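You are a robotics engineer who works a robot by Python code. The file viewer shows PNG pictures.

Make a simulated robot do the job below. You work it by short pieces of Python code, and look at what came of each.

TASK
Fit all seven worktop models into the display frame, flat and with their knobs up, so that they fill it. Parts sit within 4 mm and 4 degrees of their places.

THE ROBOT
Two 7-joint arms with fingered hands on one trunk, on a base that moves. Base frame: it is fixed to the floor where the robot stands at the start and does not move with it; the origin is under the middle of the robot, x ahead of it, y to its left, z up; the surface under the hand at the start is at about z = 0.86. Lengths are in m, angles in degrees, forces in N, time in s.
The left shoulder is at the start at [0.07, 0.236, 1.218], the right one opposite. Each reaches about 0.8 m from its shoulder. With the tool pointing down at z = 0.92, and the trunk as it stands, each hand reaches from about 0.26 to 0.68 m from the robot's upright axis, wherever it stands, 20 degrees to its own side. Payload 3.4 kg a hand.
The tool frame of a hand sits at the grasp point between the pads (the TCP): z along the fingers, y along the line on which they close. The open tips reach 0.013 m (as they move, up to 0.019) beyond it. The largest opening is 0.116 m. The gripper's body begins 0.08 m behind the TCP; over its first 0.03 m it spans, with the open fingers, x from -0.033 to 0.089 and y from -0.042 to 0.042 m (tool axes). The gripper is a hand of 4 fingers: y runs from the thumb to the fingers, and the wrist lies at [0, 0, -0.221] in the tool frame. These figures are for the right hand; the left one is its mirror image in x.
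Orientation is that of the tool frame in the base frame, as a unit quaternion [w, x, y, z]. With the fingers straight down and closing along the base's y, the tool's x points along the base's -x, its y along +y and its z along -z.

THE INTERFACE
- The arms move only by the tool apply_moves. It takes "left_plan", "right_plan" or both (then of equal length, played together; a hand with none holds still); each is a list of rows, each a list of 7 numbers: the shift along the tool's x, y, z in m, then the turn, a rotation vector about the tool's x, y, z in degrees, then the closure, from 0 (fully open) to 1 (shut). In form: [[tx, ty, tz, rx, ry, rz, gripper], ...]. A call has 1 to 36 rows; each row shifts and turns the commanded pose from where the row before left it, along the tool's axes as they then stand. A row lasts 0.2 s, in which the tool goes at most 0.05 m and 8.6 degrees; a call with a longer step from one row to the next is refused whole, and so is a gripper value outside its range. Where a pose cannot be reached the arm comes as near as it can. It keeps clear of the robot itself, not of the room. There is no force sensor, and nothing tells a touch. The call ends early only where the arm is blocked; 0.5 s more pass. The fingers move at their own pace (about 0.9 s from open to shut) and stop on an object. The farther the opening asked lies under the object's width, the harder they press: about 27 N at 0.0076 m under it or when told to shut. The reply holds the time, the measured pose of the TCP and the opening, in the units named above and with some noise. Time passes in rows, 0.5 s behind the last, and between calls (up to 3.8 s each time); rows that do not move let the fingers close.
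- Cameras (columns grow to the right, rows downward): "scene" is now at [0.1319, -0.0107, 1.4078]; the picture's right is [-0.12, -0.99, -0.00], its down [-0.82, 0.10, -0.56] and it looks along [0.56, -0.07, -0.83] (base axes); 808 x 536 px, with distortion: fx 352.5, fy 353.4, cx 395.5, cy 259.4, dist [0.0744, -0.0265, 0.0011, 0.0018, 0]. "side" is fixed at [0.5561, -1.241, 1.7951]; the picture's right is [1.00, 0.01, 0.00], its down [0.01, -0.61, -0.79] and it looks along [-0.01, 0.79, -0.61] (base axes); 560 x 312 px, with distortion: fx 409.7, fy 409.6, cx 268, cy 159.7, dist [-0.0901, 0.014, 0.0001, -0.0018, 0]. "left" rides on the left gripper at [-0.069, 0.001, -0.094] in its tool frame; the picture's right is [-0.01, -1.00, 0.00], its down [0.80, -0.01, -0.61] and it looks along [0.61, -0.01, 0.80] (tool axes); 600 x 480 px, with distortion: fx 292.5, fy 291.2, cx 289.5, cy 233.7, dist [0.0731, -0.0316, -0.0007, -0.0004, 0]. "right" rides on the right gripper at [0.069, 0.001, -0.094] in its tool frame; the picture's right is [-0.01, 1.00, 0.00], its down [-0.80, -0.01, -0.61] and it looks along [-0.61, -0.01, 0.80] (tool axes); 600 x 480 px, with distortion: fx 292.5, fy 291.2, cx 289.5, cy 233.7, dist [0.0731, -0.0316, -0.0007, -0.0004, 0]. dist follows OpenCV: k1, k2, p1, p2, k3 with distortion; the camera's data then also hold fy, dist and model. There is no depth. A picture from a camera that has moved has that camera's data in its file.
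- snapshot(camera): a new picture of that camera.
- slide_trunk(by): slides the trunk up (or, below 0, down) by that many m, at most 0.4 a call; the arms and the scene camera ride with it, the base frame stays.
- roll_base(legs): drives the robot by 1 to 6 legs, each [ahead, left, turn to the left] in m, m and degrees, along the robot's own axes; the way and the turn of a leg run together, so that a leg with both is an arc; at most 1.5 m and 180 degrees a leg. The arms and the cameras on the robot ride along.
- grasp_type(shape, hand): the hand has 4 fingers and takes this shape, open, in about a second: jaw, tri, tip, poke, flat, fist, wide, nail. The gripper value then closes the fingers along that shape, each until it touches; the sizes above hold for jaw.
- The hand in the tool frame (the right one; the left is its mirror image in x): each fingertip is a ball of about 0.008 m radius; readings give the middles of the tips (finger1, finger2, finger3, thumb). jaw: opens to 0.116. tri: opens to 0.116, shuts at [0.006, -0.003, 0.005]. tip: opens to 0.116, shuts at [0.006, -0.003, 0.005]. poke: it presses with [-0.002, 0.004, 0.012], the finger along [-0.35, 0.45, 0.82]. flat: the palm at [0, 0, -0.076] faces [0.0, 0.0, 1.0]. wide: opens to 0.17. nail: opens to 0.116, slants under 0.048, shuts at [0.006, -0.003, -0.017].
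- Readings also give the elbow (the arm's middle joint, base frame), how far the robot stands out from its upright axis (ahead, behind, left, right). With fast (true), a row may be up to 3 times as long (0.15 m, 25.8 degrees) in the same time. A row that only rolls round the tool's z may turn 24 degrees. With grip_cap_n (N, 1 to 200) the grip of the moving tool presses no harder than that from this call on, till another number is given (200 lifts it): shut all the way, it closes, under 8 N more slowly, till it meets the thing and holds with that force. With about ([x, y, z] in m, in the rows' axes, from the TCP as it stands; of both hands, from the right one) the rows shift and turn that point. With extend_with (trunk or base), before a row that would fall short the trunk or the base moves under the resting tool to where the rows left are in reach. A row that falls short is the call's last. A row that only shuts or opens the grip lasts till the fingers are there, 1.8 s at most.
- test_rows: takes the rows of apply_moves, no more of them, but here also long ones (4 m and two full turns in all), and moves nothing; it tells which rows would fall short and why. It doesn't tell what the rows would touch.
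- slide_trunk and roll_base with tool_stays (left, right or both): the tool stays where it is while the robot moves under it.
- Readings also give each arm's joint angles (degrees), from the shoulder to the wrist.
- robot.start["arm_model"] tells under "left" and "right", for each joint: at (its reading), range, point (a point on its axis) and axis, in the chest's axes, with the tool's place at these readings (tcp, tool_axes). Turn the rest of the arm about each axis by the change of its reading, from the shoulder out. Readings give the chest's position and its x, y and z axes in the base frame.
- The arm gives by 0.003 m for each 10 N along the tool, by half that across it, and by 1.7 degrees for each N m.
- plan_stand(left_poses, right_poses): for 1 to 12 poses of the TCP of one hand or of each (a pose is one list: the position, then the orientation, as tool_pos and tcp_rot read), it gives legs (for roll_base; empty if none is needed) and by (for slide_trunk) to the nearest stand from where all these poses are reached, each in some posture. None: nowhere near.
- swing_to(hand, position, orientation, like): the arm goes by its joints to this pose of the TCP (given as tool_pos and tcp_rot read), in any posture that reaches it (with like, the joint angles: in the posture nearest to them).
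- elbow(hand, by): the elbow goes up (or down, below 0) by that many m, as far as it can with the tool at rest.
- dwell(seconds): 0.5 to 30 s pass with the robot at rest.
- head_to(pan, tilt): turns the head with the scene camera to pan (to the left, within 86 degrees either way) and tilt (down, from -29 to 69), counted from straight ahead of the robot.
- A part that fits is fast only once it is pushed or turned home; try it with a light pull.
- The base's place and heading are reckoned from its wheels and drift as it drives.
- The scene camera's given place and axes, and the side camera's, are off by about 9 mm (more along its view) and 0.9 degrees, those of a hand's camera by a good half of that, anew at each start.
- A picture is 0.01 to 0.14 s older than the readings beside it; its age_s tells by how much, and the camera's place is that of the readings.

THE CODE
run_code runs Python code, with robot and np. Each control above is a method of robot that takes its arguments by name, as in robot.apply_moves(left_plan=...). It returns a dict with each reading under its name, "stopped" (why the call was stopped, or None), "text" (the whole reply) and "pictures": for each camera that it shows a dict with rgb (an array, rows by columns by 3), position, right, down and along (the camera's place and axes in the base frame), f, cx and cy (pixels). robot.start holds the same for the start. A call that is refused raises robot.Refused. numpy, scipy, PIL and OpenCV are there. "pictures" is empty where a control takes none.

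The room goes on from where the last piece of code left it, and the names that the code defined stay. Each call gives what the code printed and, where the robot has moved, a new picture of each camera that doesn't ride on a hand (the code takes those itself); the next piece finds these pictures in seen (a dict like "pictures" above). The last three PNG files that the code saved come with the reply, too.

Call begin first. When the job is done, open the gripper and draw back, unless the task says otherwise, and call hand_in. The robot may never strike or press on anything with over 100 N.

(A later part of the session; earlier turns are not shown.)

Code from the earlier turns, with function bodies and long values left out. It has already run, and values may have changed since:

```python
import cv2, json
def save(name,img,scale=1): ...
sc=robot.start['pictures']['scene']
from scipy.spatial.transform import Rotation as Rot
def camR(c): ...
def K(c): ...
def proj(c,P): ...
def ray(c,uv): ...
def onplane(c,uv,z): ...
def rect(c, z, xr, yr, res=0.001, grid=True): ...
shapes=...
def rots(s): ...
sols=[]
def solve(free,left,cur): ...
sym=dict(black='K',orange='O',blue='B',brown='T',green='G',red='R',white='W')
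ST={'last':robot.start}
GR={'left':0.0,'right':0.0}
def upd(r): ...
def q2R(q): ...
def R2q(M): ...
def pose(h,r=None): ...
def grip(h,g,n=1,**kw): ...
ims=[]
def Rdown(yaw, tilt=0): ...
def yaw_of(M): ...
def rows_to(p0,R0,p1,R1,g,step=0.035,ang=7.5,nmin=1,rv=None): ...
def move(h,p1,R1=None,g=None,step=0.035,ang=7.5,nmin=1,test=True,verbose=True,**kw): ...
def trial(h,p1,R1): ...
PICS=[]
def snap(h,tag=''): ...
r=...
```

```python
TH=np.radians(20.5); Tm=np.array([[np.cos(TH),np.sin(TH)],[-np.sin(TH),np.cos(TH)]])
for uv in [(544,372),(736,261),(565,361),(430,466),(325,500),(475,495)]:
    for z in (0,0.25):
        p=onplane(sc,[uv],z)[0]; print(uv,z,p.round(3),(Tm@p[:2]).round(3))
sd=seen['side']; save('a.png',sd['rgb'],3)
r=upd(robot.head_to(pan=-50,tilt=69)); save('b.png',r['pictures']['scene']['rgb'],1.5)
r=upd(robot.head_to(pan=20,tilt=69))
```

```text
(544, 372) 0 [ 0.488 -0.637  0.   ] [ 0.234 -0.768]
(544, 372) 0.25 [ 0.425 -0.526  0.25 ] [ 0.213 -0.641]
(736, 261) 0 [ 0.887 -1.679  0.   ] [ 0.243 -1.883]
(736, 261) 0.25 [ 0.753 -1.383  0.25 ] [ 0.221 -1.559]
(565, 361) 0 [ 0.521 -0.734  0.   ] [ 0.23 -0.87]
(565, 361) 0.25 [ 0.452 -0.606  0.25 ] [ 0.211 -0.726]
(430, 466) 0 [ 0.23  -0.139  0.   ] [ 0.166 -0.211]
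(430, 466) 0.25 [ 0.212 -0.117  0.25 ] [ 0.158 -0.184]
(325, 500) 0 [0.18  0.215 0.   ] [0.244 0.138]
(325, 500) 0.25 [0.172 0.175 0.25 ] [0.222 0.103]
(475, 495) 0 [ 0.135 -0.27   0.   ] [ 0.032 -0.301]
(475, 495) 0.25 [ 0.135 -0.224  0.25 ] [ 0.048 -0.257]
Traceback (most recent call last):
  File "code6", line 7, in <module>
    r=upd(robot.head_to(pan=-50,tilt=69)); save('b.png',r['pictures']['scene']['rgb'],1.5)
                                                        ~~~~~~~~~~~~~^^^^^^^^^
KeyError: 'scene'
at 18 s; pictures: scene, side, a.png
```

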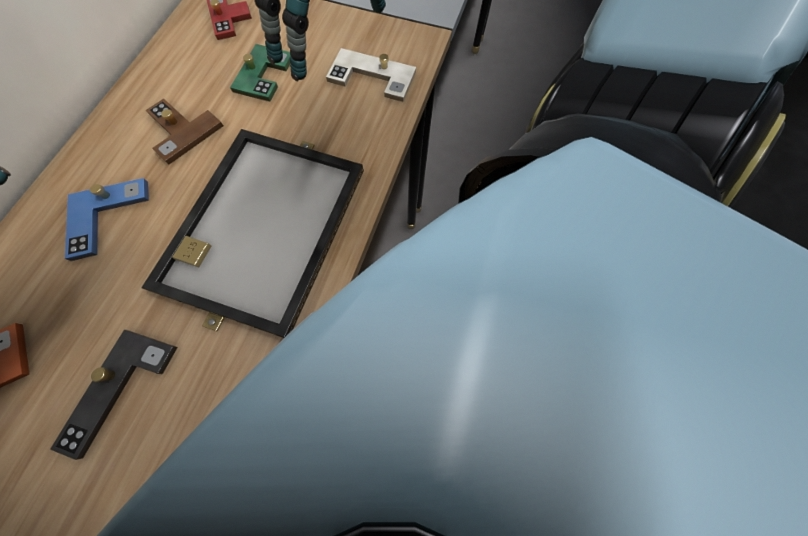

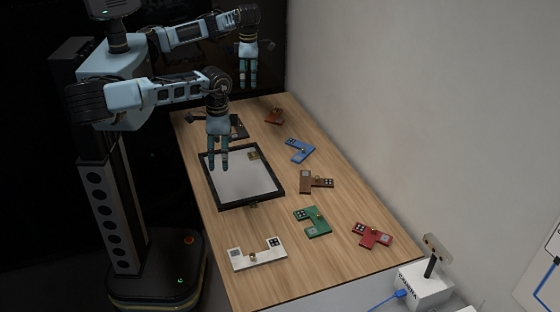

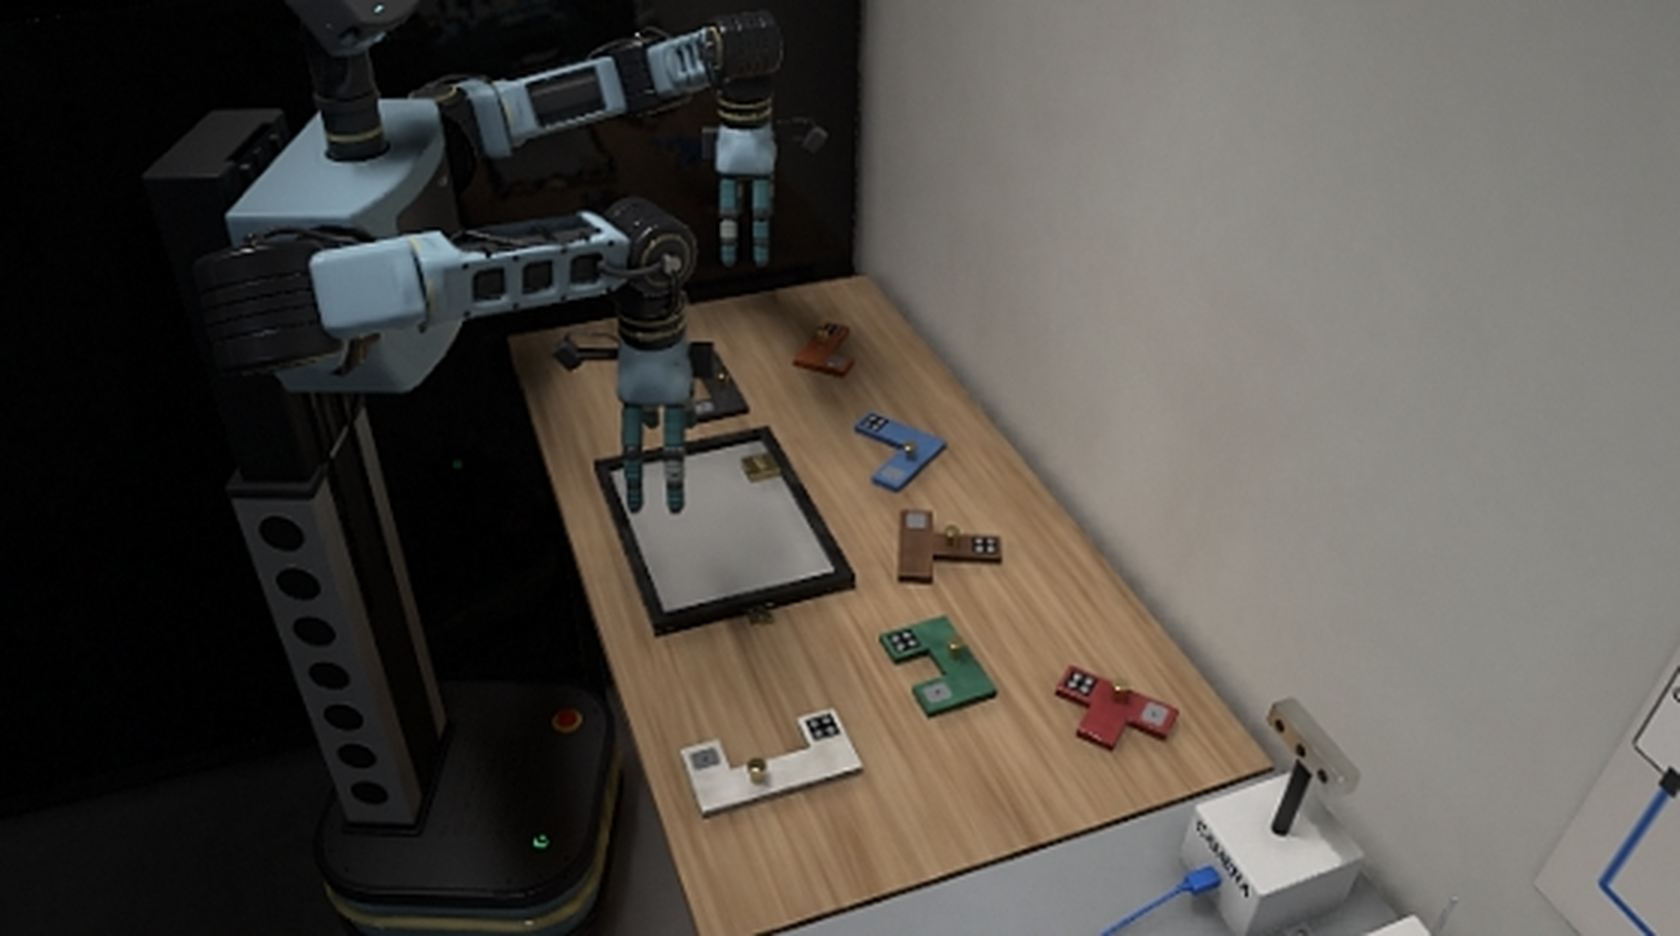

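```python
r=upd(robot.head_to(pan=0,tilt=56))
r=upd(robot.roll_base(legs=[[0.095,-0.262,0],[0,0,20.5]])); print(r['text'])
```

```text
t: 22.5
left_tool_pos: [0.5012, -0.0223, 1.152]
left_tcp_rot: [0.0, -0.178, 0.984, 0.001]
left_gripper_width: 0.1158
left_shape: jaw
left_fingertips: [[-0.0192, 0.066, 0.0048], [0.0191, 0.0664, 0.0056], [0.0191, -0.0661, 0.0051], [-0.0187, -0.0663, 0.0046]]
left_joint angles: [95.8, 27.4, -69.7, 91.4, -83.9, 112.7, -23.8]
left_elbow: [0.2823, 0.1585, 1.2528]
right_tool_pos: [0.5821, -0.4146, 1.1067]
right_tcp_rot: [-0.001, -0.178, 0.984, 0.0]
right_gripper_width: 0.1155
right_shape: jaw
right_fingertips: [[0.0192, 0.0661, 0.0047], [-0.0197, 0.0669, 0.005], [-0.0193, -0.0661, 0.0058], [0.0189, -0.0661, 0.0046]]
right_joint angles: [-18.5, 121.9, 27.2, 116.1, 119.5, -81.8, -53.4]
right_elbow: [0.3959, -0.6547, 1.3556]
trunk travel left (down, up): [-0.725, 0.215]
robot x, y, heading: [0.0967, -0.275, 20.6]
stands out: [0.56, 0.263, 0.409, 0.541]
chest position: [0.0999, -0.273, 1.2192]
chest axes: [[0.9367, 0.3501, -0.0024], [-0.3501, 0.9367, 0.0014], [0.0028, -0.0004, 1.0]]
head pan, tilt: [-0.1, 55.9]
at 22 s; pictures: scene, side
```

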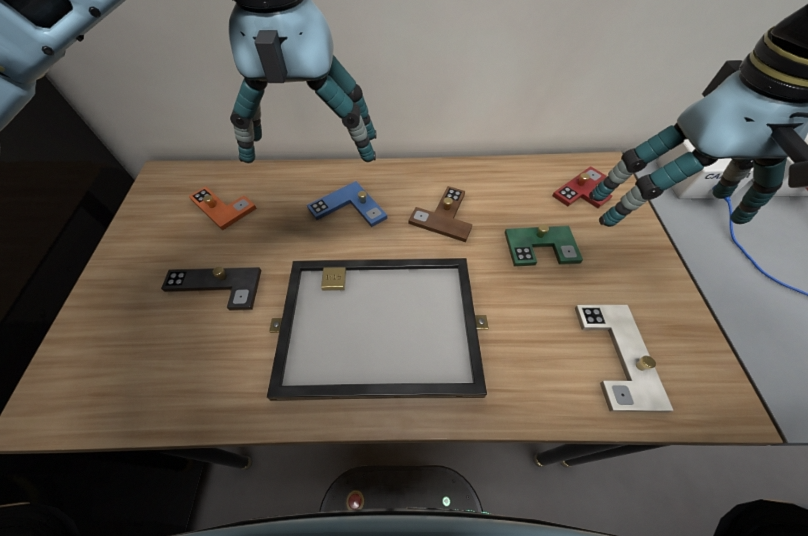

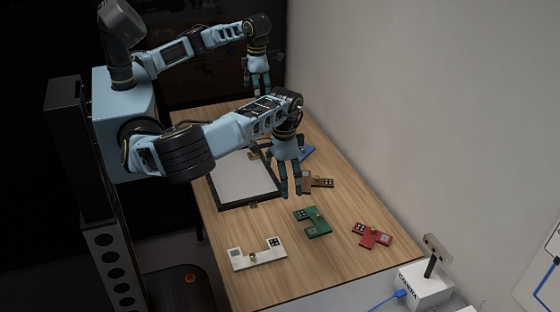

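```python
W0=np.array([0.0967,-0.275,0]); WR=Rot.from_euler('z',20.6,degrees=True).as_matrix()
def toW(p): return WR.T@(np.array(p,float)-W0)
def toB(p): return WR@np.array(p,float)+W0
def pose(h,r=None):
    r=r or ST['last']; return toW(r[h+'_tool_pos']),WR.T@q2R(r[h+'_tcp_rot'])
def camW(c):
    c=dict(c); c['position']=toW(c['position'])
    for k in('right','down','along'): c[k]=WR.T@np.array(c[k])
    return c
PICS=[]
def snap(h,tag=''):
    s=robot.snapshot(camera=h); c=camW(s['pictures'][h]); c['cam']=h; c['tag']=tag; c['state']={k:v for k,v in ST['last'].items() if k!='pictures'}; c['id']=len(PICS)
    PICS.append(c); return c
s0=snap('scene')
save('a.png',rect(s0,0.87,(0.15,0.8),(-0.6,0.6),0.0008))
for h,n,p in [('right','red',(0.655,-0.385)),('right','brown',(0.6,-0.12)),('right','white',(0.29,-0.37)),('left','orange',(0.625,0.37)),('left','blue',(0.635,0.06)),('right','fr',(0.28,0.08)),('left','fr',(0.28,-0.08)),('left','fr',(0.42,-0.11))]:
    print(n,trial(h,[p[0],p[1],0.9],Rdown(0))['text'])
```

```text
red right hand would fall short: row 6, 7, 8 (row 6: joint 1, 2 at its end (1 is at the shoulder); short by 0.009 m and 0.0 degrees; no clear posture reaches the last pose from here; it does with the base 0.1 m ahead and 0.0 to the left; it does with the tool turned by [11.0, -28.0, 0.0] degrees about the base axes; with extend_with the robot looks for a place from which the rows are in reach)
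right fingertips at the last pose, as now bent (base frame): [[0.804, -0.349, 0.894], [0.84, -0.336, 0.894], [0.886, -0.46, 0.894], [0.851, -0.473, 0.895]]
brown right hand would fall short: row 6, 7, 8 (row 6: joint 1, 2 at its end (1 is at the shoulder); short by 0.04 m and 0.0 degrees; another posture of the arm reaches the last pose; with extend_with the robot looks for a place from which the rows are in reach)
right fingertips at the last pose, as now bent (base frame): [[0.66, -0.121, 0.895], [0.696, -0.107, 0.895], [0.742, -0.231, 0.895], [0.706, -0.244, 0.896]]
white every row is in reach
right fingertips at the last pose, as now bent (base frame): [[0.457, -0.464, 0.894], [0.493, -0.45, 0.894], [0.539, -0.574, 0.894], [0.504, -0.587, 0.895]]
orange every row is in reach
left fingertips at the last pose, as now bent (base frame): [[0.543, 0.36, 0.894], [0.508, 0.347, 0.894], [0.554, 0.223, 0.894], [0.59, 0.236, 0.894]]
blue left hand would fall short: row 7 (row 7: the arm is stretched; short by 0.02 m and 0.0 degrees; no clear posture reaches the last pose from here; it does with the base 0.1 m ahead and 0.0 to the left; it does with the tool turned by [11.0, -28.0, 0.0] degrees about the base axes; with extend_with the robot looks for a place from which the rows are in reach)
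left fingertips at the last pose, as now bent (base frame): [[0.662, 0.073, 0.894], [0.626, 0.059, 0.894], [0.673, -0.064, 0.895], [0.708, -0.051, 0.895]]
fr right hand would fall short: row 7, 8, 9, 10, 11 (row 7: joint 1, 2 at its end (1 is at the shoulder); short by 0.022 m and 0.0 degrees; another posture of the arm reaches the last pose; with extend_with the robot looks for a place from which the rows are in reach)
right fingertips at the last pose, as now bent (base frame): [[0.29, -0.045, 0.894], [0.325, -0.032, 0.894], [0.372, -0.156, 0.894], [0.336, -0.169, 0.895]]
fr every row is in reach
left fingertips at the last pose, as now bent (base frame): [[0.379, -0.183, 0.895], [0.343, -0.196, 0.895], [0.39, -0.32, 0.895], [0.425, -0.306, 0.895]]
fr every row is in reach
left fingertips at the last pose, as now bent (base frame): [[0.521, -0.162, 0.895], [0.485, -0.175, 0.895], [0.531, -0.299, 0.895], [0.567, -0.285, 0.895]]
at 22 s; pictures: scene, side, a.png
```

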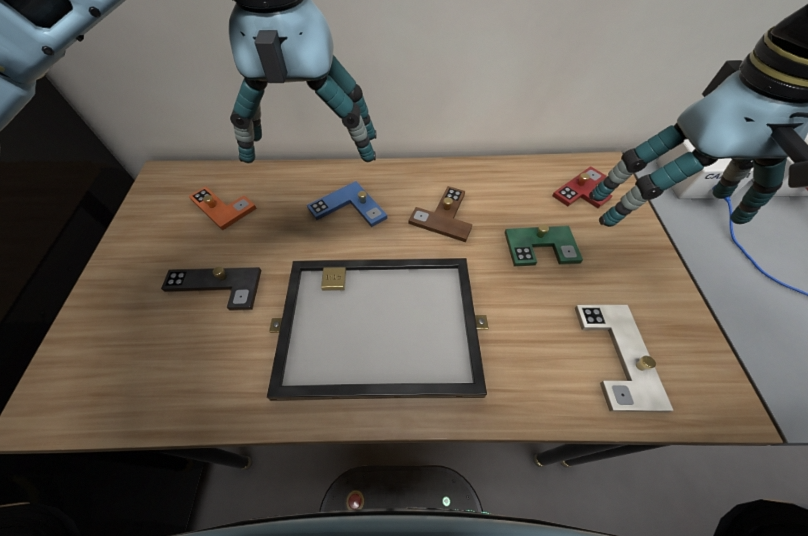

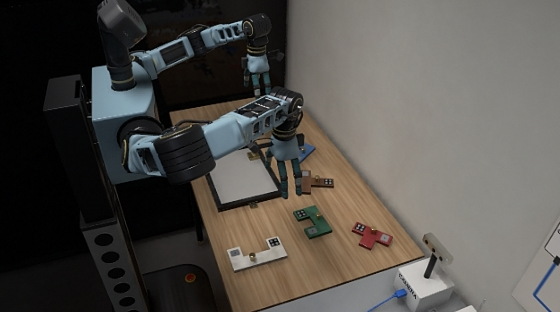

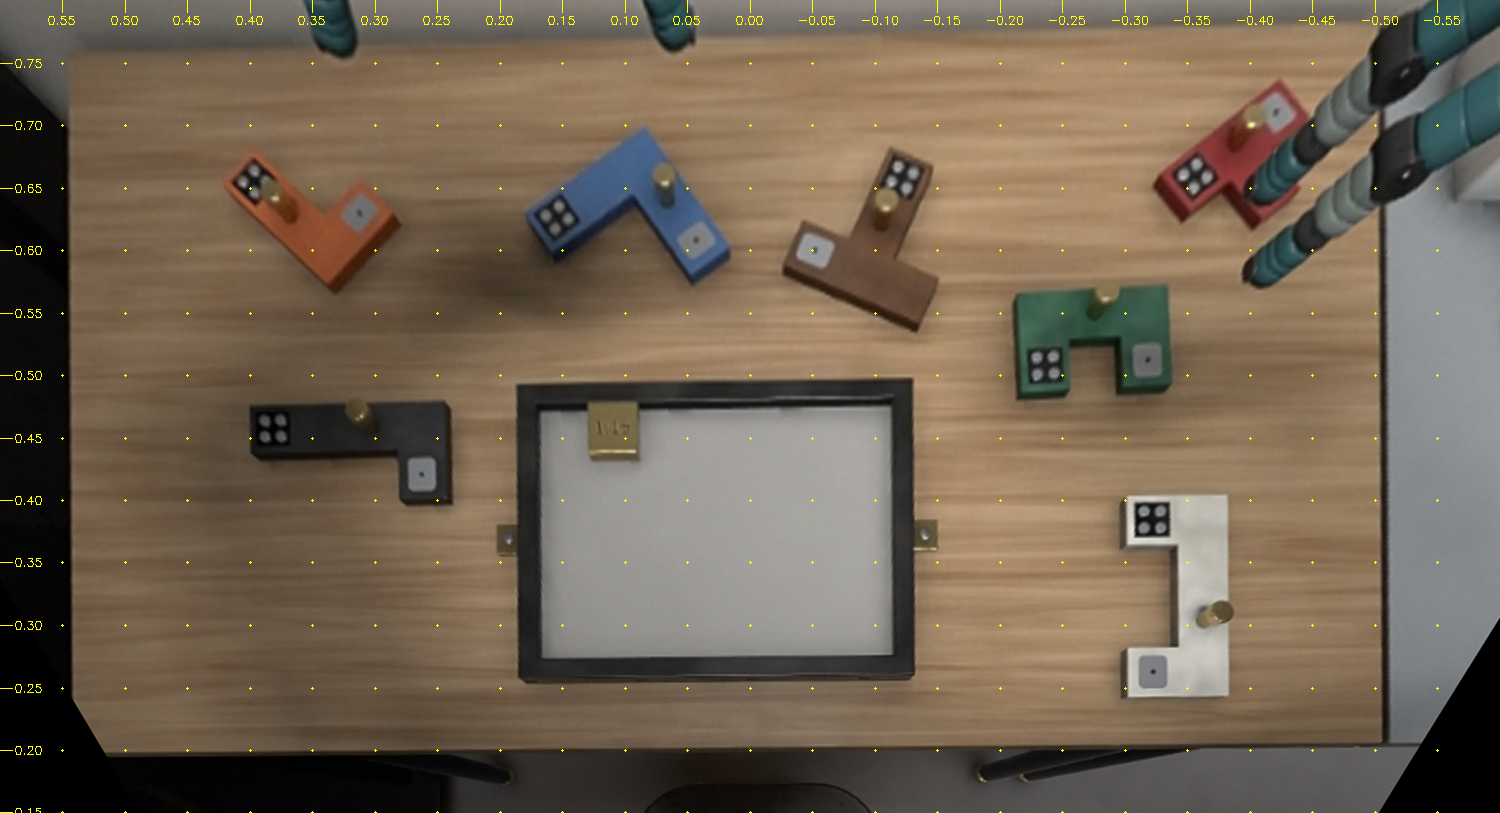

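```python
from scipy.optimize import least_squares
AM=robot.start['arm_model']
def fk(h,q,full=False):
    m=AM[h]; Rc=np.eye(3); tc=np.zeros(3); pts=[]
    for i in range(7):
        a=np.array(m['axis'][i]); a=a/np.linalg.norm(a); p=np.array(m['point'][i])
        pts.append(Rc@p+tc)
        Ri=Rot.from_rotvec(a*np.radians(q[i]-m['at'][i])).as_matrix()
        tc=Rc@(p-Ri@p)+tc; Rc=Rc@Ri
    P=Rc@np.array(m['tcp'])+tc; M=Rc@np.array(m['tool_axes']).T
    return (P,M,pts) if full else (P,M)
def chest(r=None):
    r=r or ST['last']; return toW(r['chest position']),WR.T@np.array(r['chest axes']).T
def fkW(h,q,ch=None):
    cp,cR=ch or chest(); P,M,pts=fk(h,q,True); return cp+cR@P,cR@M,[cp+cR@p for p in pts]
for h in('left','right'):
    P,M,_=fkW(h,ST['last'][h+'_joint angles']); print(P.round(4),pose(h)[0].round(4))
def ik(h,p,M,q0,ch=None,w=1e-4):
    lo,hi=np.array(AM[h]['range']).T; q0=np.clip(np.array(q0,float),lo+1,hi-1); mid=(lo+hi)/2; half=(hi-lo)/2
    def f(q):
        P,Mm,_=fkW(h,q,ch); return np.r_[(P-p)*10,Rot.from_matrix(Mm@M.T).as_rotvec()*2,0.01*((q-mid)/half)**4,w*(q-q0)/10]
    s=least_squares(f,q0,bounds=(lo,hi)); P,Mm,pts=fkW(h,s.x,ch)
    return s.x,np.linalg.norm(P-p),pts[3]
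rng=np.random.default_rng(0)
for h,p in [('right',[0.4,-0.1,0.98]),('right',[0.4,-0.1,0.89]),('left',[0.4,0.1,0.89])]:
    lo,hi=np.array(AM[h]['range']).T; got=[]
    for i in range(14):
        q,e,el=ik(h,np.array(p),Rdown(0),rng.uniform(lo,hi))
        if e<1e-3 and not any(np.abs(q-g).max()<15 for g in got): got.append(q); print(h,p,q.round(0),el.round(3))
print(chest())
```

```text
[0.4626 0.0955 1.1538] [0.4675 0.0942 1.152 ]
[ 0.401  -0.3002  1.1078] [ 0.4052 -0.3015  1.1067]
right [0.4, -0.1, 0.98] [ 103.   38. -107.  116.  -84.   77.  166.] [ 0.299 -0.38   1.265]
right [0.4, -0.1, 0.98] [-64. 147.  59. 116. -76.  67. 164.] [ 0.294 -0.363  1.313]
right [0.4, -0.1, 0.89] [ 79.  38. -98. 112.  77. -80. -15.] [ 0.298 -0.381  1.172]
right [0.4, -0.1, 0.89] [  68.   38.  -86.  112. -110.   88.  163.] [ 0.286 -0.382  1.133]
left [0.4, 0.1, 0.89] [ 62.  37. -79. 112.  67. -92. 162.] [0.28  0.38  1.112]
left [0.4, 0.1, 0.89] [  82.   37. -101.  112. -102.   78.  -14.] [0.303 0.38  1.182]
(array([3.69907381e-03, 7.46225797e-04, 1.21920000e+00]), array([[ 0.99998673,  0.00185563,  0.00248023],
       [-0.00185563,  0.99998673, -0.00135958],
       [-0.0024    ,  0.0014    ,  1.        ]]))
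at 22 s; pictures: none, as the robot has not moved
```

```python
def swing(h,p,M,like):
    return upd(robot.swing_to(hand=h,position=[float(x) for x in toB(p)],orientation=[float(x) for x in R2q(WR@M)],like=[float(x) for x in like]))
q,e,el=ik('right',np.array([0.42,-0.25,1.06]),Rdown(0),[100,45,-100,105,77,-90,-15]); print(q.round(),e,el)
r=swing('right',[0.42,-0.25,1.06],Rdown(0),q); print(r['text'])
```

```text
[ 111.   64. -102.  116.  101.  -92.  -39.] 1.0314068818037481e-06 [ 0.20772946 -0.46812649  1.26522534]
t: 25.8
left_tool_pos: [0.5003, -0.0216, 1.1521]
left_tcp_rot: [0.0, -0.178, 0.984, 0.001]
left_gripper_width: 0.1158
left_shape: jaw
left_fingertips: [[-0.0192, 0.066, 0.0048], [0.0191, 0.0664, 0.0056], [0.0191, -0.0661, 0.0051], [-0.0187, -0.0663, 0.0046]]
left_joint angles: [95.9, 27.4, -69.7, 91.5, -83.8, 112.7, -23.8]
left_elbow: [0.2823, 0.1585, 1.2528]
right_tool_pos: [0.5782, -0.3605, 1.0605]
right_tcp_rot: [-0.001, -0.179, 0.984, 0.001]
right_gripper_width: 0.1155
right_shape: jaw
right_fingertips: [[0.0192, 0.0661, 0.0047], [-0.0197, 0.0669, 0.005], [-0.0193, -0.0661, 0.0058], [0.0189, -0.0661, 0.0046]]
right_joint angles: [106.8, 64.8, -96.9, 117.0, 100.0, -94.0, -38.0]
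right_elbow: [0.457, -0.6441, 1.2552]
trunk travel left (down, up): [-0.725, 0.215]
robot x, y, heading: [0.0967, -0.2749, 20.6]
stands out: [0.56, 0.263, 0.409, 0.539]
chest position: [0.1013, -0.2731, 1.2185]
chest axes: [[0.9368, 0.3498, -0.0026], [-0.3498, 0.9368, 0.0006], [0.0027, 0.0003, 1.0]]
head pan, tilt: [-0.1, 55.9]
at 26 s; pictures: scene, side
```

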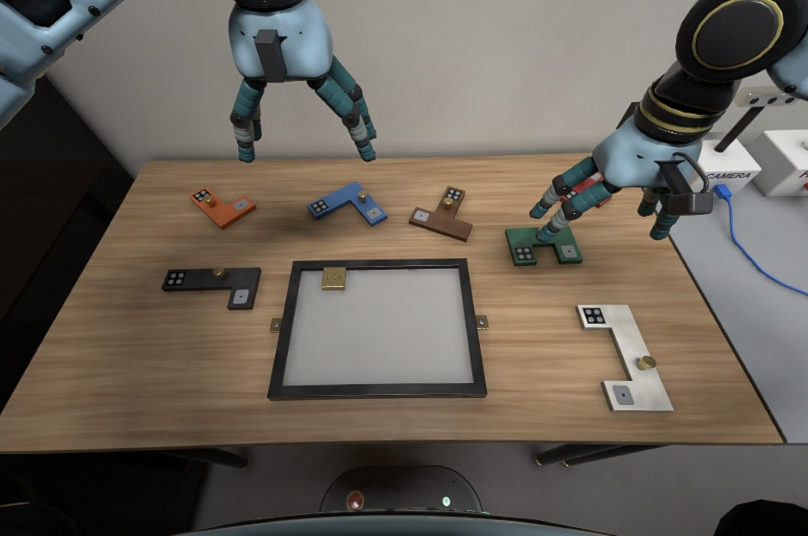

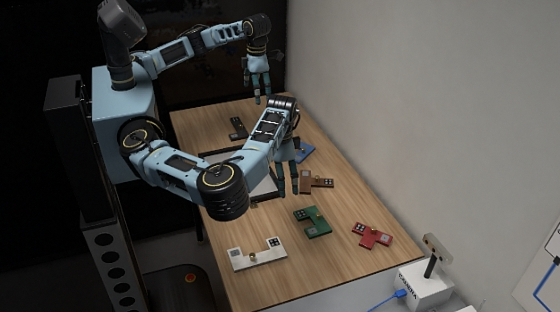

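```python
s0=snap('scene')
for uv in [(210,468),(200,495),(190,528)]: print(onplane(s0,[uv],0)[0].round(3))
for uv in [(130,170),(50,78)]:
    d=ray(s0,[uv])[0]; print(s0['position']+d*(0.78-s0['position'][0])/d[0])
move('right',[0.33,-0.33,1.0],Rdown(0)); c=snap('right','cal')
move('right',[0.29,-0.36,0.94],Rdown(0)); c1=snap('right','cal'); save('a.png',c1['rgb'],2)
print(ST['last']['right_joint angles'],ST['last']['stands out'],ST['last']['chest position'])
move('right',[0.30,-0.33,0.94],Rdown(-90)); c2=snap('right','cal'); save('b.png',c2['rgb'],2)
print(ST['last']['right_joint angles'],ST['last']['stands out'],ST['last']['chest position'])
```

```text
[0.24  0.626 0.   ]
[0.166 0.636 0.   ]
[0.084 0.639 0.   ]
[0.78       0.61670458 0.82173281]
[0.78       0.62460853 1.0372139 ]
right at [ 0.3292 -0.3314  0.9981] err mm [-0.8 -1.4 -1.9] deg [ 0.11 -0.02  0.13]
right at [ 0.2889 -0.3591  0.9415] err mm [-1.1  0.9  1.5] deg [-0.25 -0.07  0.02]
[93.8, 106.2, -105.3, 140.0, 80.0, -83.3, -55.6] [0.56, 0.263, 0.408, 0.574] [0.1001, -0.2717, 1.2145]
right at [ 0.3004 -0.3303  0.9388] err mm [ 0.4 -0.3 -1.2] deg [-0.01  0.41 -0.24]
[89.3, 98.4, -101.7, 140.0, 80.6, -82.1, 42.3] [0.56, 0.263, 0.408, 0.578] [0.1004, -0.2715, 1.2145]
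at 32 s; pictures: scene, side, a.png, b.png
```

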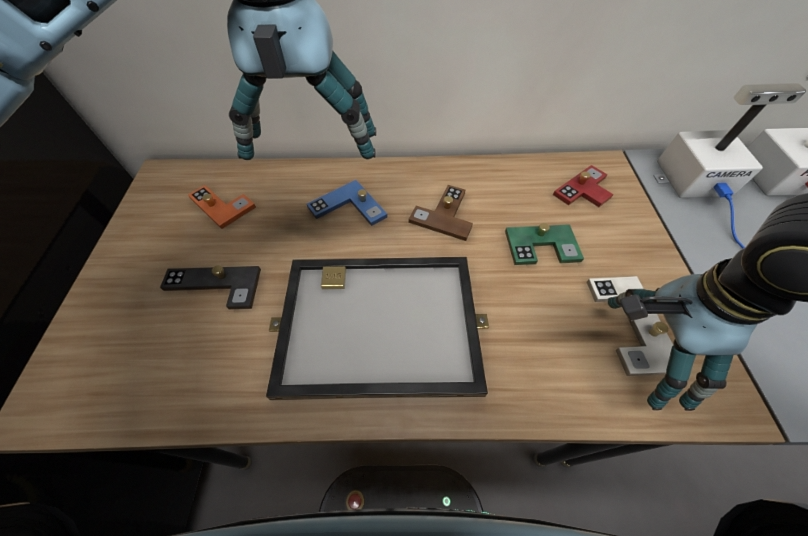

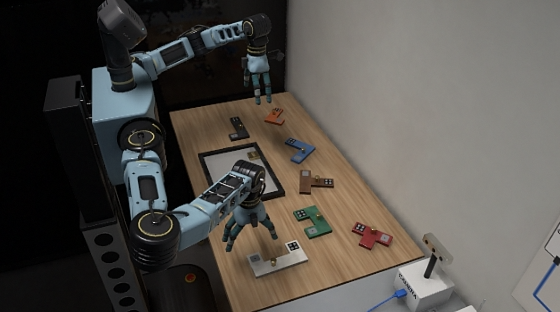

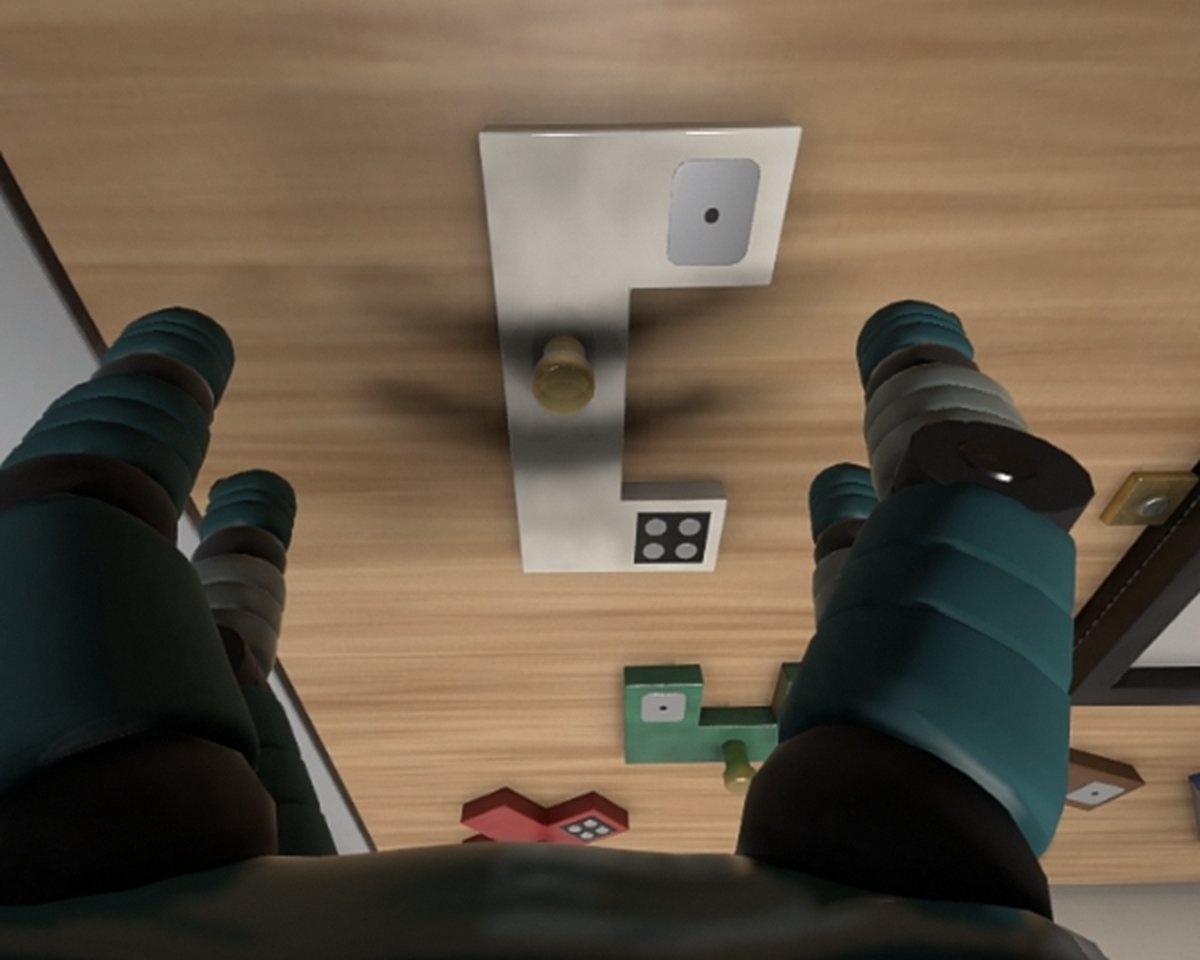

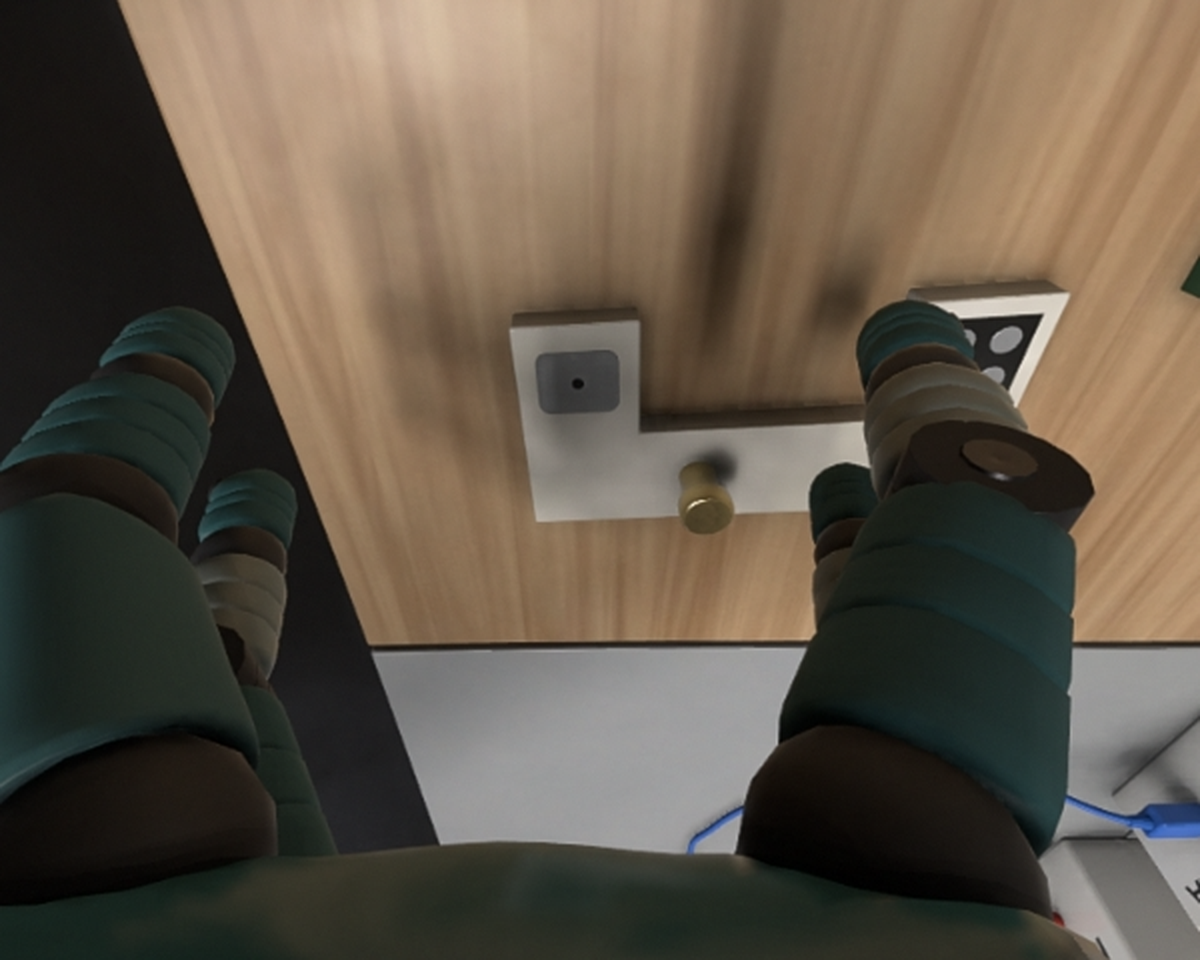

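```python
s1=snap('scene')
ims=[rect(k,0.87,(0.18,0.52),(-0.52,-0.22),0.0006) for k in (s0,c,c1,c2,s1)]
save('a.png',np.vstack([np.hstack(ims[:3]),np.hstack(ims[3:]+[ims[0]*0])]))
print(ST['last']['text'])
for k in (c,c1,c2): print(k['position'],k['age_s'],k['state']['t'],k['state']['right_joint angles'])
```

```text
t: 31.8
left_tool_pos: [0.5006, -0.0225, 1.1514]
left_tcp_rot: [0.0, -0.178, 0.984, 0.001]
left_gripper_width: 0.1158
left_shape: jaw
left_fingertips: [[-0.0192, 0.066, 0.0048], [0.0191, 0.0664, 0.0056], [0.0191, -0.0661, 0.0051], [-0.0187, -0.0663, 0.0046]]
left_joint angles: [96.2, 27.2, -69.6, 90.9, -83.7, 113.0, -24.0]
left_elbow: [0.2798, 0.1548, 1.2516]
right_tool_pos: [0.4941, -0.4785, 0.9388]
right_tcp_rot: [-0.002, 0.571, 0.821, -0.003]
right_gripper_width: 0.1155
right_shape: jaw
right_fingertips: [[0.0192, 0.0661, 0.0047], [-0.0197, 0.0669, 0.005], [-0.0193, -0.0661, 0.0058], [0.0189, -0.0661, 0.0046]]
right_joint angles: [89.3, 98.4, -101.7, 140.0, 80.6, -82.1, 42.3]
right_elbow: [0.3316, -0.7294, 1.2086]
right joints allow a turn about the tool's z of: [130.0, -210.0]
trunk travel left (down, up): [-0.725, 0.215]
robot x, y, heading: [0.0967, -0.2749, 20.6]
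stands out: [0.56, 0.263, 0.408, 0.578]
chest position: [0.1004, -0.2715, 1.2145]
chest axes: [[0.9368, 0.3498, -0.0022], [-0.3498, 0.9368, 0.001], [0.0024, -0.0001, 1.0]]
head pan, tilt: [-0.1, 55.9]
[ 0.25922574 -0.33182335  1.0907    ] 0.04 27.2 [100.6, 94.3, -99.9, 135.6, 89.8, -90.8, -48.8]
[ 0.21802958 -0.35928472  1.0333    ] 0.045 28.4 [93.8, 106.2, -105.3, 140.0, 80.0, -83.3, -55.6]
[ 0.30139138 -0.26113942  1.0322    ] 0.02 31.8 [89.3, 98.4, -101.7, 140.0, 80.6, -82.1, 42.3]
at 32 s; pictures: a.png
```

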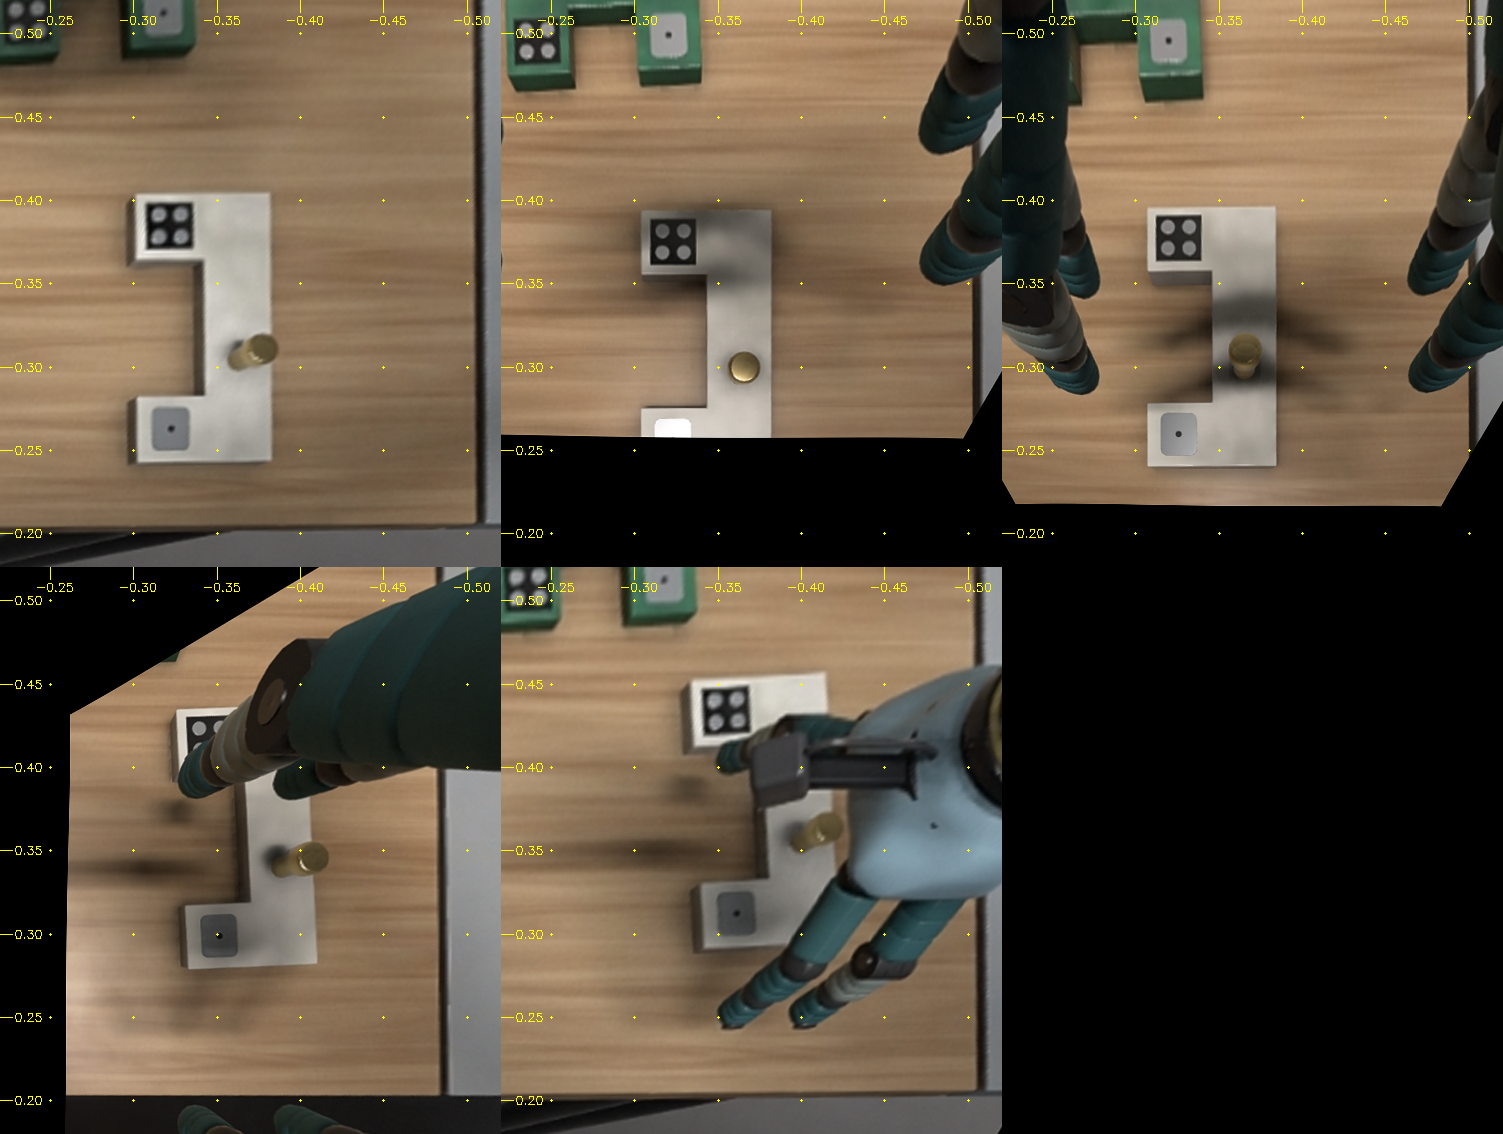

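```python
move('right',[0.36,-0.30,1.0],Rdown(-90)); snap('right','cal')
move('left',[0.45,0.28,1.12],Rdown(0))
print(ST['last']['stands out'])
def look(h,P,yaw,tilt,d,tag='cal',off=0.12):
    # put point P at distance d from the camera, a bit above the picture's middle
    M=Rdown(yaw,tilt); s=1 if h=='right' else -1
    cam=np.array([s*0.069,0.001,-0.094]); a=np.radians(37.3)-off
    dirn=np.array([-s*np.sin(a),0,np.cos(a)])
    p=np.array(P)-M@(cam+d*dirn)
    assert p[2]>0.945,p
    move(h,p,M); upd(robot.dwell(seconds=0.5)); print('   j',ST['last'][h+'_joint angles'])
    return snap(h,tag)
G=[0.51,-0.28,0.87]
for yaw,tilt,d in [(-90,0,0.23),(-150,0,0.23),(-120,20,0.22),(-45,20,0.24),(0,0,0.22),(0,-15,0.27),(0,22,0.24),(60,0,0.23),(110,0,0.23),(90,20,0.24)]:
    look('right',G,yaw,tilt,d)
cal=[p for p in PICS if p['tag']=='cal']
print(len(cal))
ims=[cv2.resize(p['rgb'],(400,320),interpolation=cv2.INTER_AREA) for p in cal[-12:]]
save('a.png',np.vstack([np.hstack(ims[i:i+4]) for i in (0,4,8)]))
```

```text
right at [ 0.364  -0.3009  1.0055] err mm [ 4.  -0.9  5.5] deg [ 0.01 -0.41  0.18]
left at [0.4485 0.2838 1.1208] err mm [-1.5  3.8  0.8] deg [-0.09  0.13 -0.21]
[0.542, 0.263, 0.533, 0.569]
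right at [ 0.5048 -0.23    0.9704] err mm [-4.2  2.5 -3.9] deg [-0.07  0.09 -0.24]
   j [88.9, 49.7, -93.2, 95.1, 88.8, -86.0, 45.5]
right at [ 0.5519 -0.2582  0.9734] err mm [ 1.3 -2.8 -0.9] deg [ 0.23  0.02 -0.03]
   j [87.0, 45.3, -90.1, 80.3, 88.4, -87.3, 95.0]
right at [ 0.5116 -0.2741  0.9756] err mm [-1.1 -0.8  1.2] deg [-0.46 -0.23  0.02]
   j [83.2, 67.9, -87.3, 100.6, 96.0, -69.2, 60.6]
right at [ 0.5023 -0.2733  0.9933] err mm [ 0.6 -0.2 -0.8] deg [ 0.43  0.18 -0.03]
   j [84.8, 51.0, -85.2, 76.0, 105.9, -96.5, -19.3]
right at [ 0.467  -0.2788  0.9676] err mm [-0.6  2.2  1.9] deg [-0.11  0.02 -0.09]
   j [82.5, 62.4, -86.6, 105.2, 85.7, -87.8, -47.2]
right at [ 0.409  -0.2831  0.9854] err mm [ 0.4 -2.1 -1.2] deg [-0.41 -0.23 -0.19]
   j [81.1, 81.6, -85.0, 133.3, 74.0, -79.1, -36.9]
right at [ 0.5027 -0.2781  0.9946] err mm [-0.9  2.9  0.2] deg [ 0.27 -0.02  0.11]
   j [85.6, 40.2, -86.9, 67.0, 96.9, -108.1, -62.0]
right at [ 0.4875 -0.3233  0.9727] err mm [ 0.4 -1.7 -1.6] deg [-0.37  0.35  0.32]
   j [80.4, 63.1, -82.3, 97.2, 85.5, -90.1, -116.6]
right at [ 0.5298 -0.3217  0.976 ] err mm [2.6 2.6 1.7] deg [ 0.24 -0.24  0.01]
   j [84.2, 56.2, -85.3, 85.5, 86.9, -89.2, -171.0]
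right at [ 0.509  -0.2934  0.995 ] err mm [-2.  -2.7  0.9] deg [-0.2  -0.38  0.08]
   j [88.0, 47.6, -89.9, 94.5, 74.2, -103.0, -134.7]
14
at 60 s; pictures: scene, side, a.png
```

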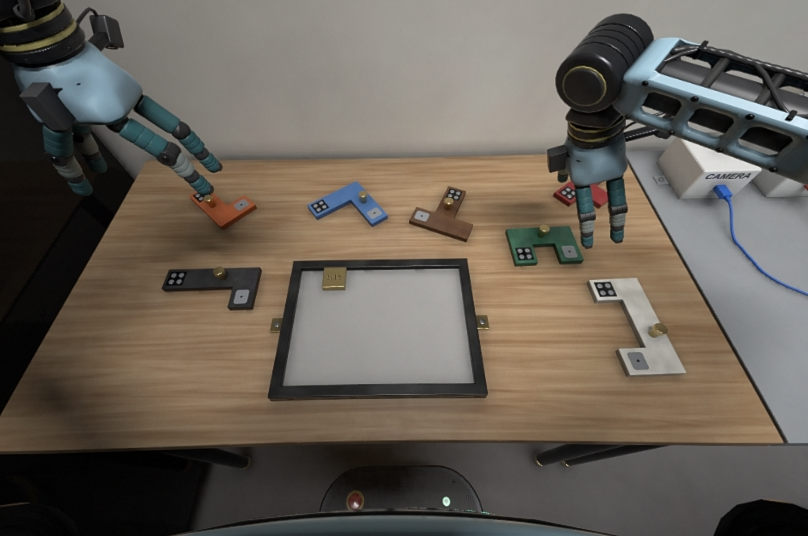

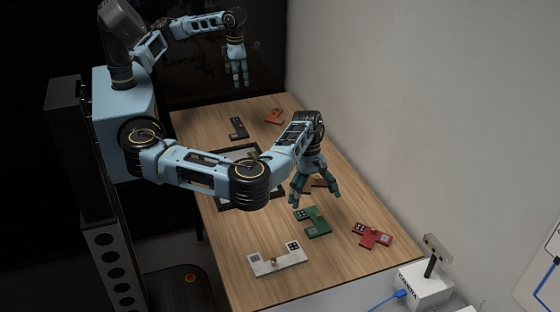

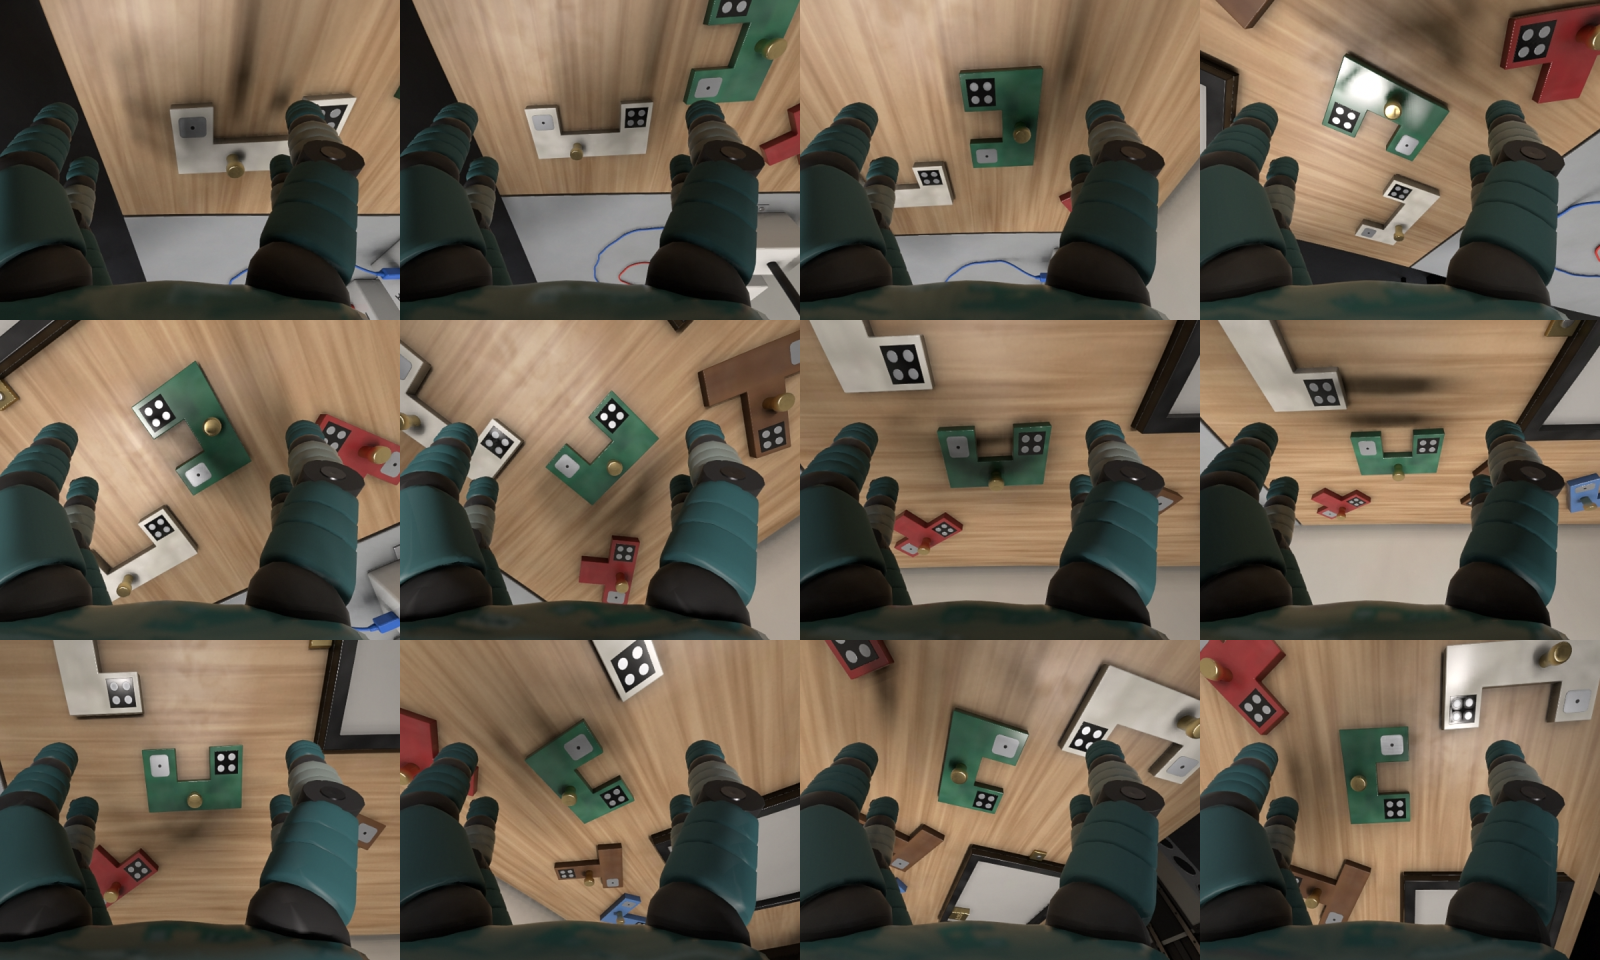

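```python
def patch(c,ctr,ex,ey,half,res):
    n=int(round(half/res)); a=np.arange(-n,n+1)*res
    A,B=np.meshgrid(a,a,indexing='ij')
    P=np.array(ctr)+A[...,None]*ex+B[...,None]*ey
    u=proj(c,P).astype(np.float32)
    return cv2.remap(c['rgb'],u[...,0],u[...,1],cv2.INTER_CUBIC),n
RES=0.0002
def tmpl(kind):
    n=int((0.012 if kind=='hob' else 0.0075)/RES); a=np.arange(-n,n+1)*RES; A,B=np.meshgrid(a,a,indexing='ij')
    if kind=='hob': T=(np.hypot(np.abs(A)-0.0063,np.abs(B)-0.0063)<0.0043)
    else: T=(np.hypot(A,B)>0.0018)
    return cv2.GaussianBlur(T.astype(np.float32),(0,0),2),n
TM={k:tmpl(k) for k in('hob','sink')}
def findmark(c,kind,ctr,M,search=0.02):
    ex,ey=M[:,0],M[:,1]
    T,m=TM[kind]
    im,n=patch(c,ctr,ex,ey,search+m*RES,RES)
    g=im.astype(np.float32).mean(2)
    s=cv2.matchTemplate(g,T,cv2.TM_CCOEFF_NORMED)
    i,j=np.unravel_index(np.argmax(s),s.shape)
    if not(0<i<s.shape[0]-1 and 0<j<s.shape[1]-1): return None,0,None
    di=0.5*(s[i-1,j]-s[i+1,j])/(s[i-1,j]-2*s[i,j]+s[i+1,j]); dj=0.5*(s[i,j-1]-s[i,j+1])/(s[i,j-1]-2*s[i,j]+s[i,j+1])
    P=np.array(ctr)+(i+di+m-n)*RES*ex+(j+dj+m-n)*RES*ey
    return proj(c,P),float(s[i,j]),P
def Rz(d): return Rot.from_euler('z',d,degrees=True).as_matrix()
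marks={'g_h':('hob',[0.497,-0.243,0.868],1),'g_s':('sink',[0.499,-0.322,0.868],1),
'w_h':('hob',[0.422,-0.355,0.868],2),'w_s':('sink',[0.304,-0.36,0.868],2),
'r_h':('hob',[0.642,-0.36,0.868],-52),'r_s':('sink',[0.692,-0.425,0.868],-52),
'b_h':('hob',[0.642,-0.133,0.868],-22),'b_s':('sink',[0.585,-0.063,0.868],-22)}
obs=[]
calR=cal[2:]
for k,c in enumerate(calR):
    line=''
    for n,(kind,P,yw) in marks.items():
        u=proj(c,np.array(P))
        if not(0<u[0]<600 and 0<u[1]<480): continue
        uv,s,Pp=findmark(c,kind,P,Rz(yw),0.028)
        if uv is not None and s>0.8: obs.append((k,n,uv)); line+=' %s %.2f %s'%(n,s,((Pp-P)[:2]*1000).round(0))
    print(k,line)
```

```text
0  w_s 0.93 [-5.  7.]
1  g_s 0.99 [-2. 12.] w_h 0.97 [-3.  9.] w_s 0.97 [-5.  8.]
2  g_h 0.97 [-2. 11.] g_s 0.98 [-1. 11.] w_h 0.97 [-2.  7.]
3  g_h 0.96 [ 1. 19.] g_s 0.89 [ 2. 18.] w_h 0.97 [ 1. 15.] w_s 0.95 [-1. 14.] r_h 0.96 [ 4. 17.]
4  g_h 0.94 [-2. 17.] w_h 0.97 [-1. 12.] r_h 0.81 [ 2. 16.] r_s 0.99 [13. -2.]
5  g_h 0.97 [-2.  7.] g_s 0.88 [-1.  5.] w_h 0.86 [-2.  2.] r_h 0.98 [0. 6.] r_s 0.98 [-1.  8.] b_h 0.96 [3. 8.]
6  g_h 0.97 [1. 3.] g_s 0.98 [2. 2.] w_h 0.96 [ 2. -1.] r_h 0.97 [4. 2.] r_s 0.96 [4. 3.]
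7  g_h 0.97 [2. 4.] g_s 0.98 [3. 3.] w_h 0.95 [ 3. -0.] r_h 0.94 [4. 3.] r_s 0.85 [3. 4.]
8  g_h 0.97 [2. 4.] g_s 0.95 [3. 2.] r_h 0.97 [6. 2.] b_s 0.94 [7. 4.]
9  g_h 0.97 [10.  6.] g_s 0.97 [11.  5.] w_h 0.94 [10.  2.] b_h 0.94 [16.  7.] b_s 0.94 [16.  5.]
10  g_h 0.97 [11. 13.] g_s 0.98 [12. 12.] w_h 0.92 [11.  8.] w_s 0.96 [11.  8.] b_s 0.95 [18. 16.]
11  g_h 0.97 [12.  9.] g_s 0.96 [14.  7.] w_s 0.96 [11.  3.] r_h 0.96 [17.  7.]
at 60 s; pictures: none, as the robot has not moved
```

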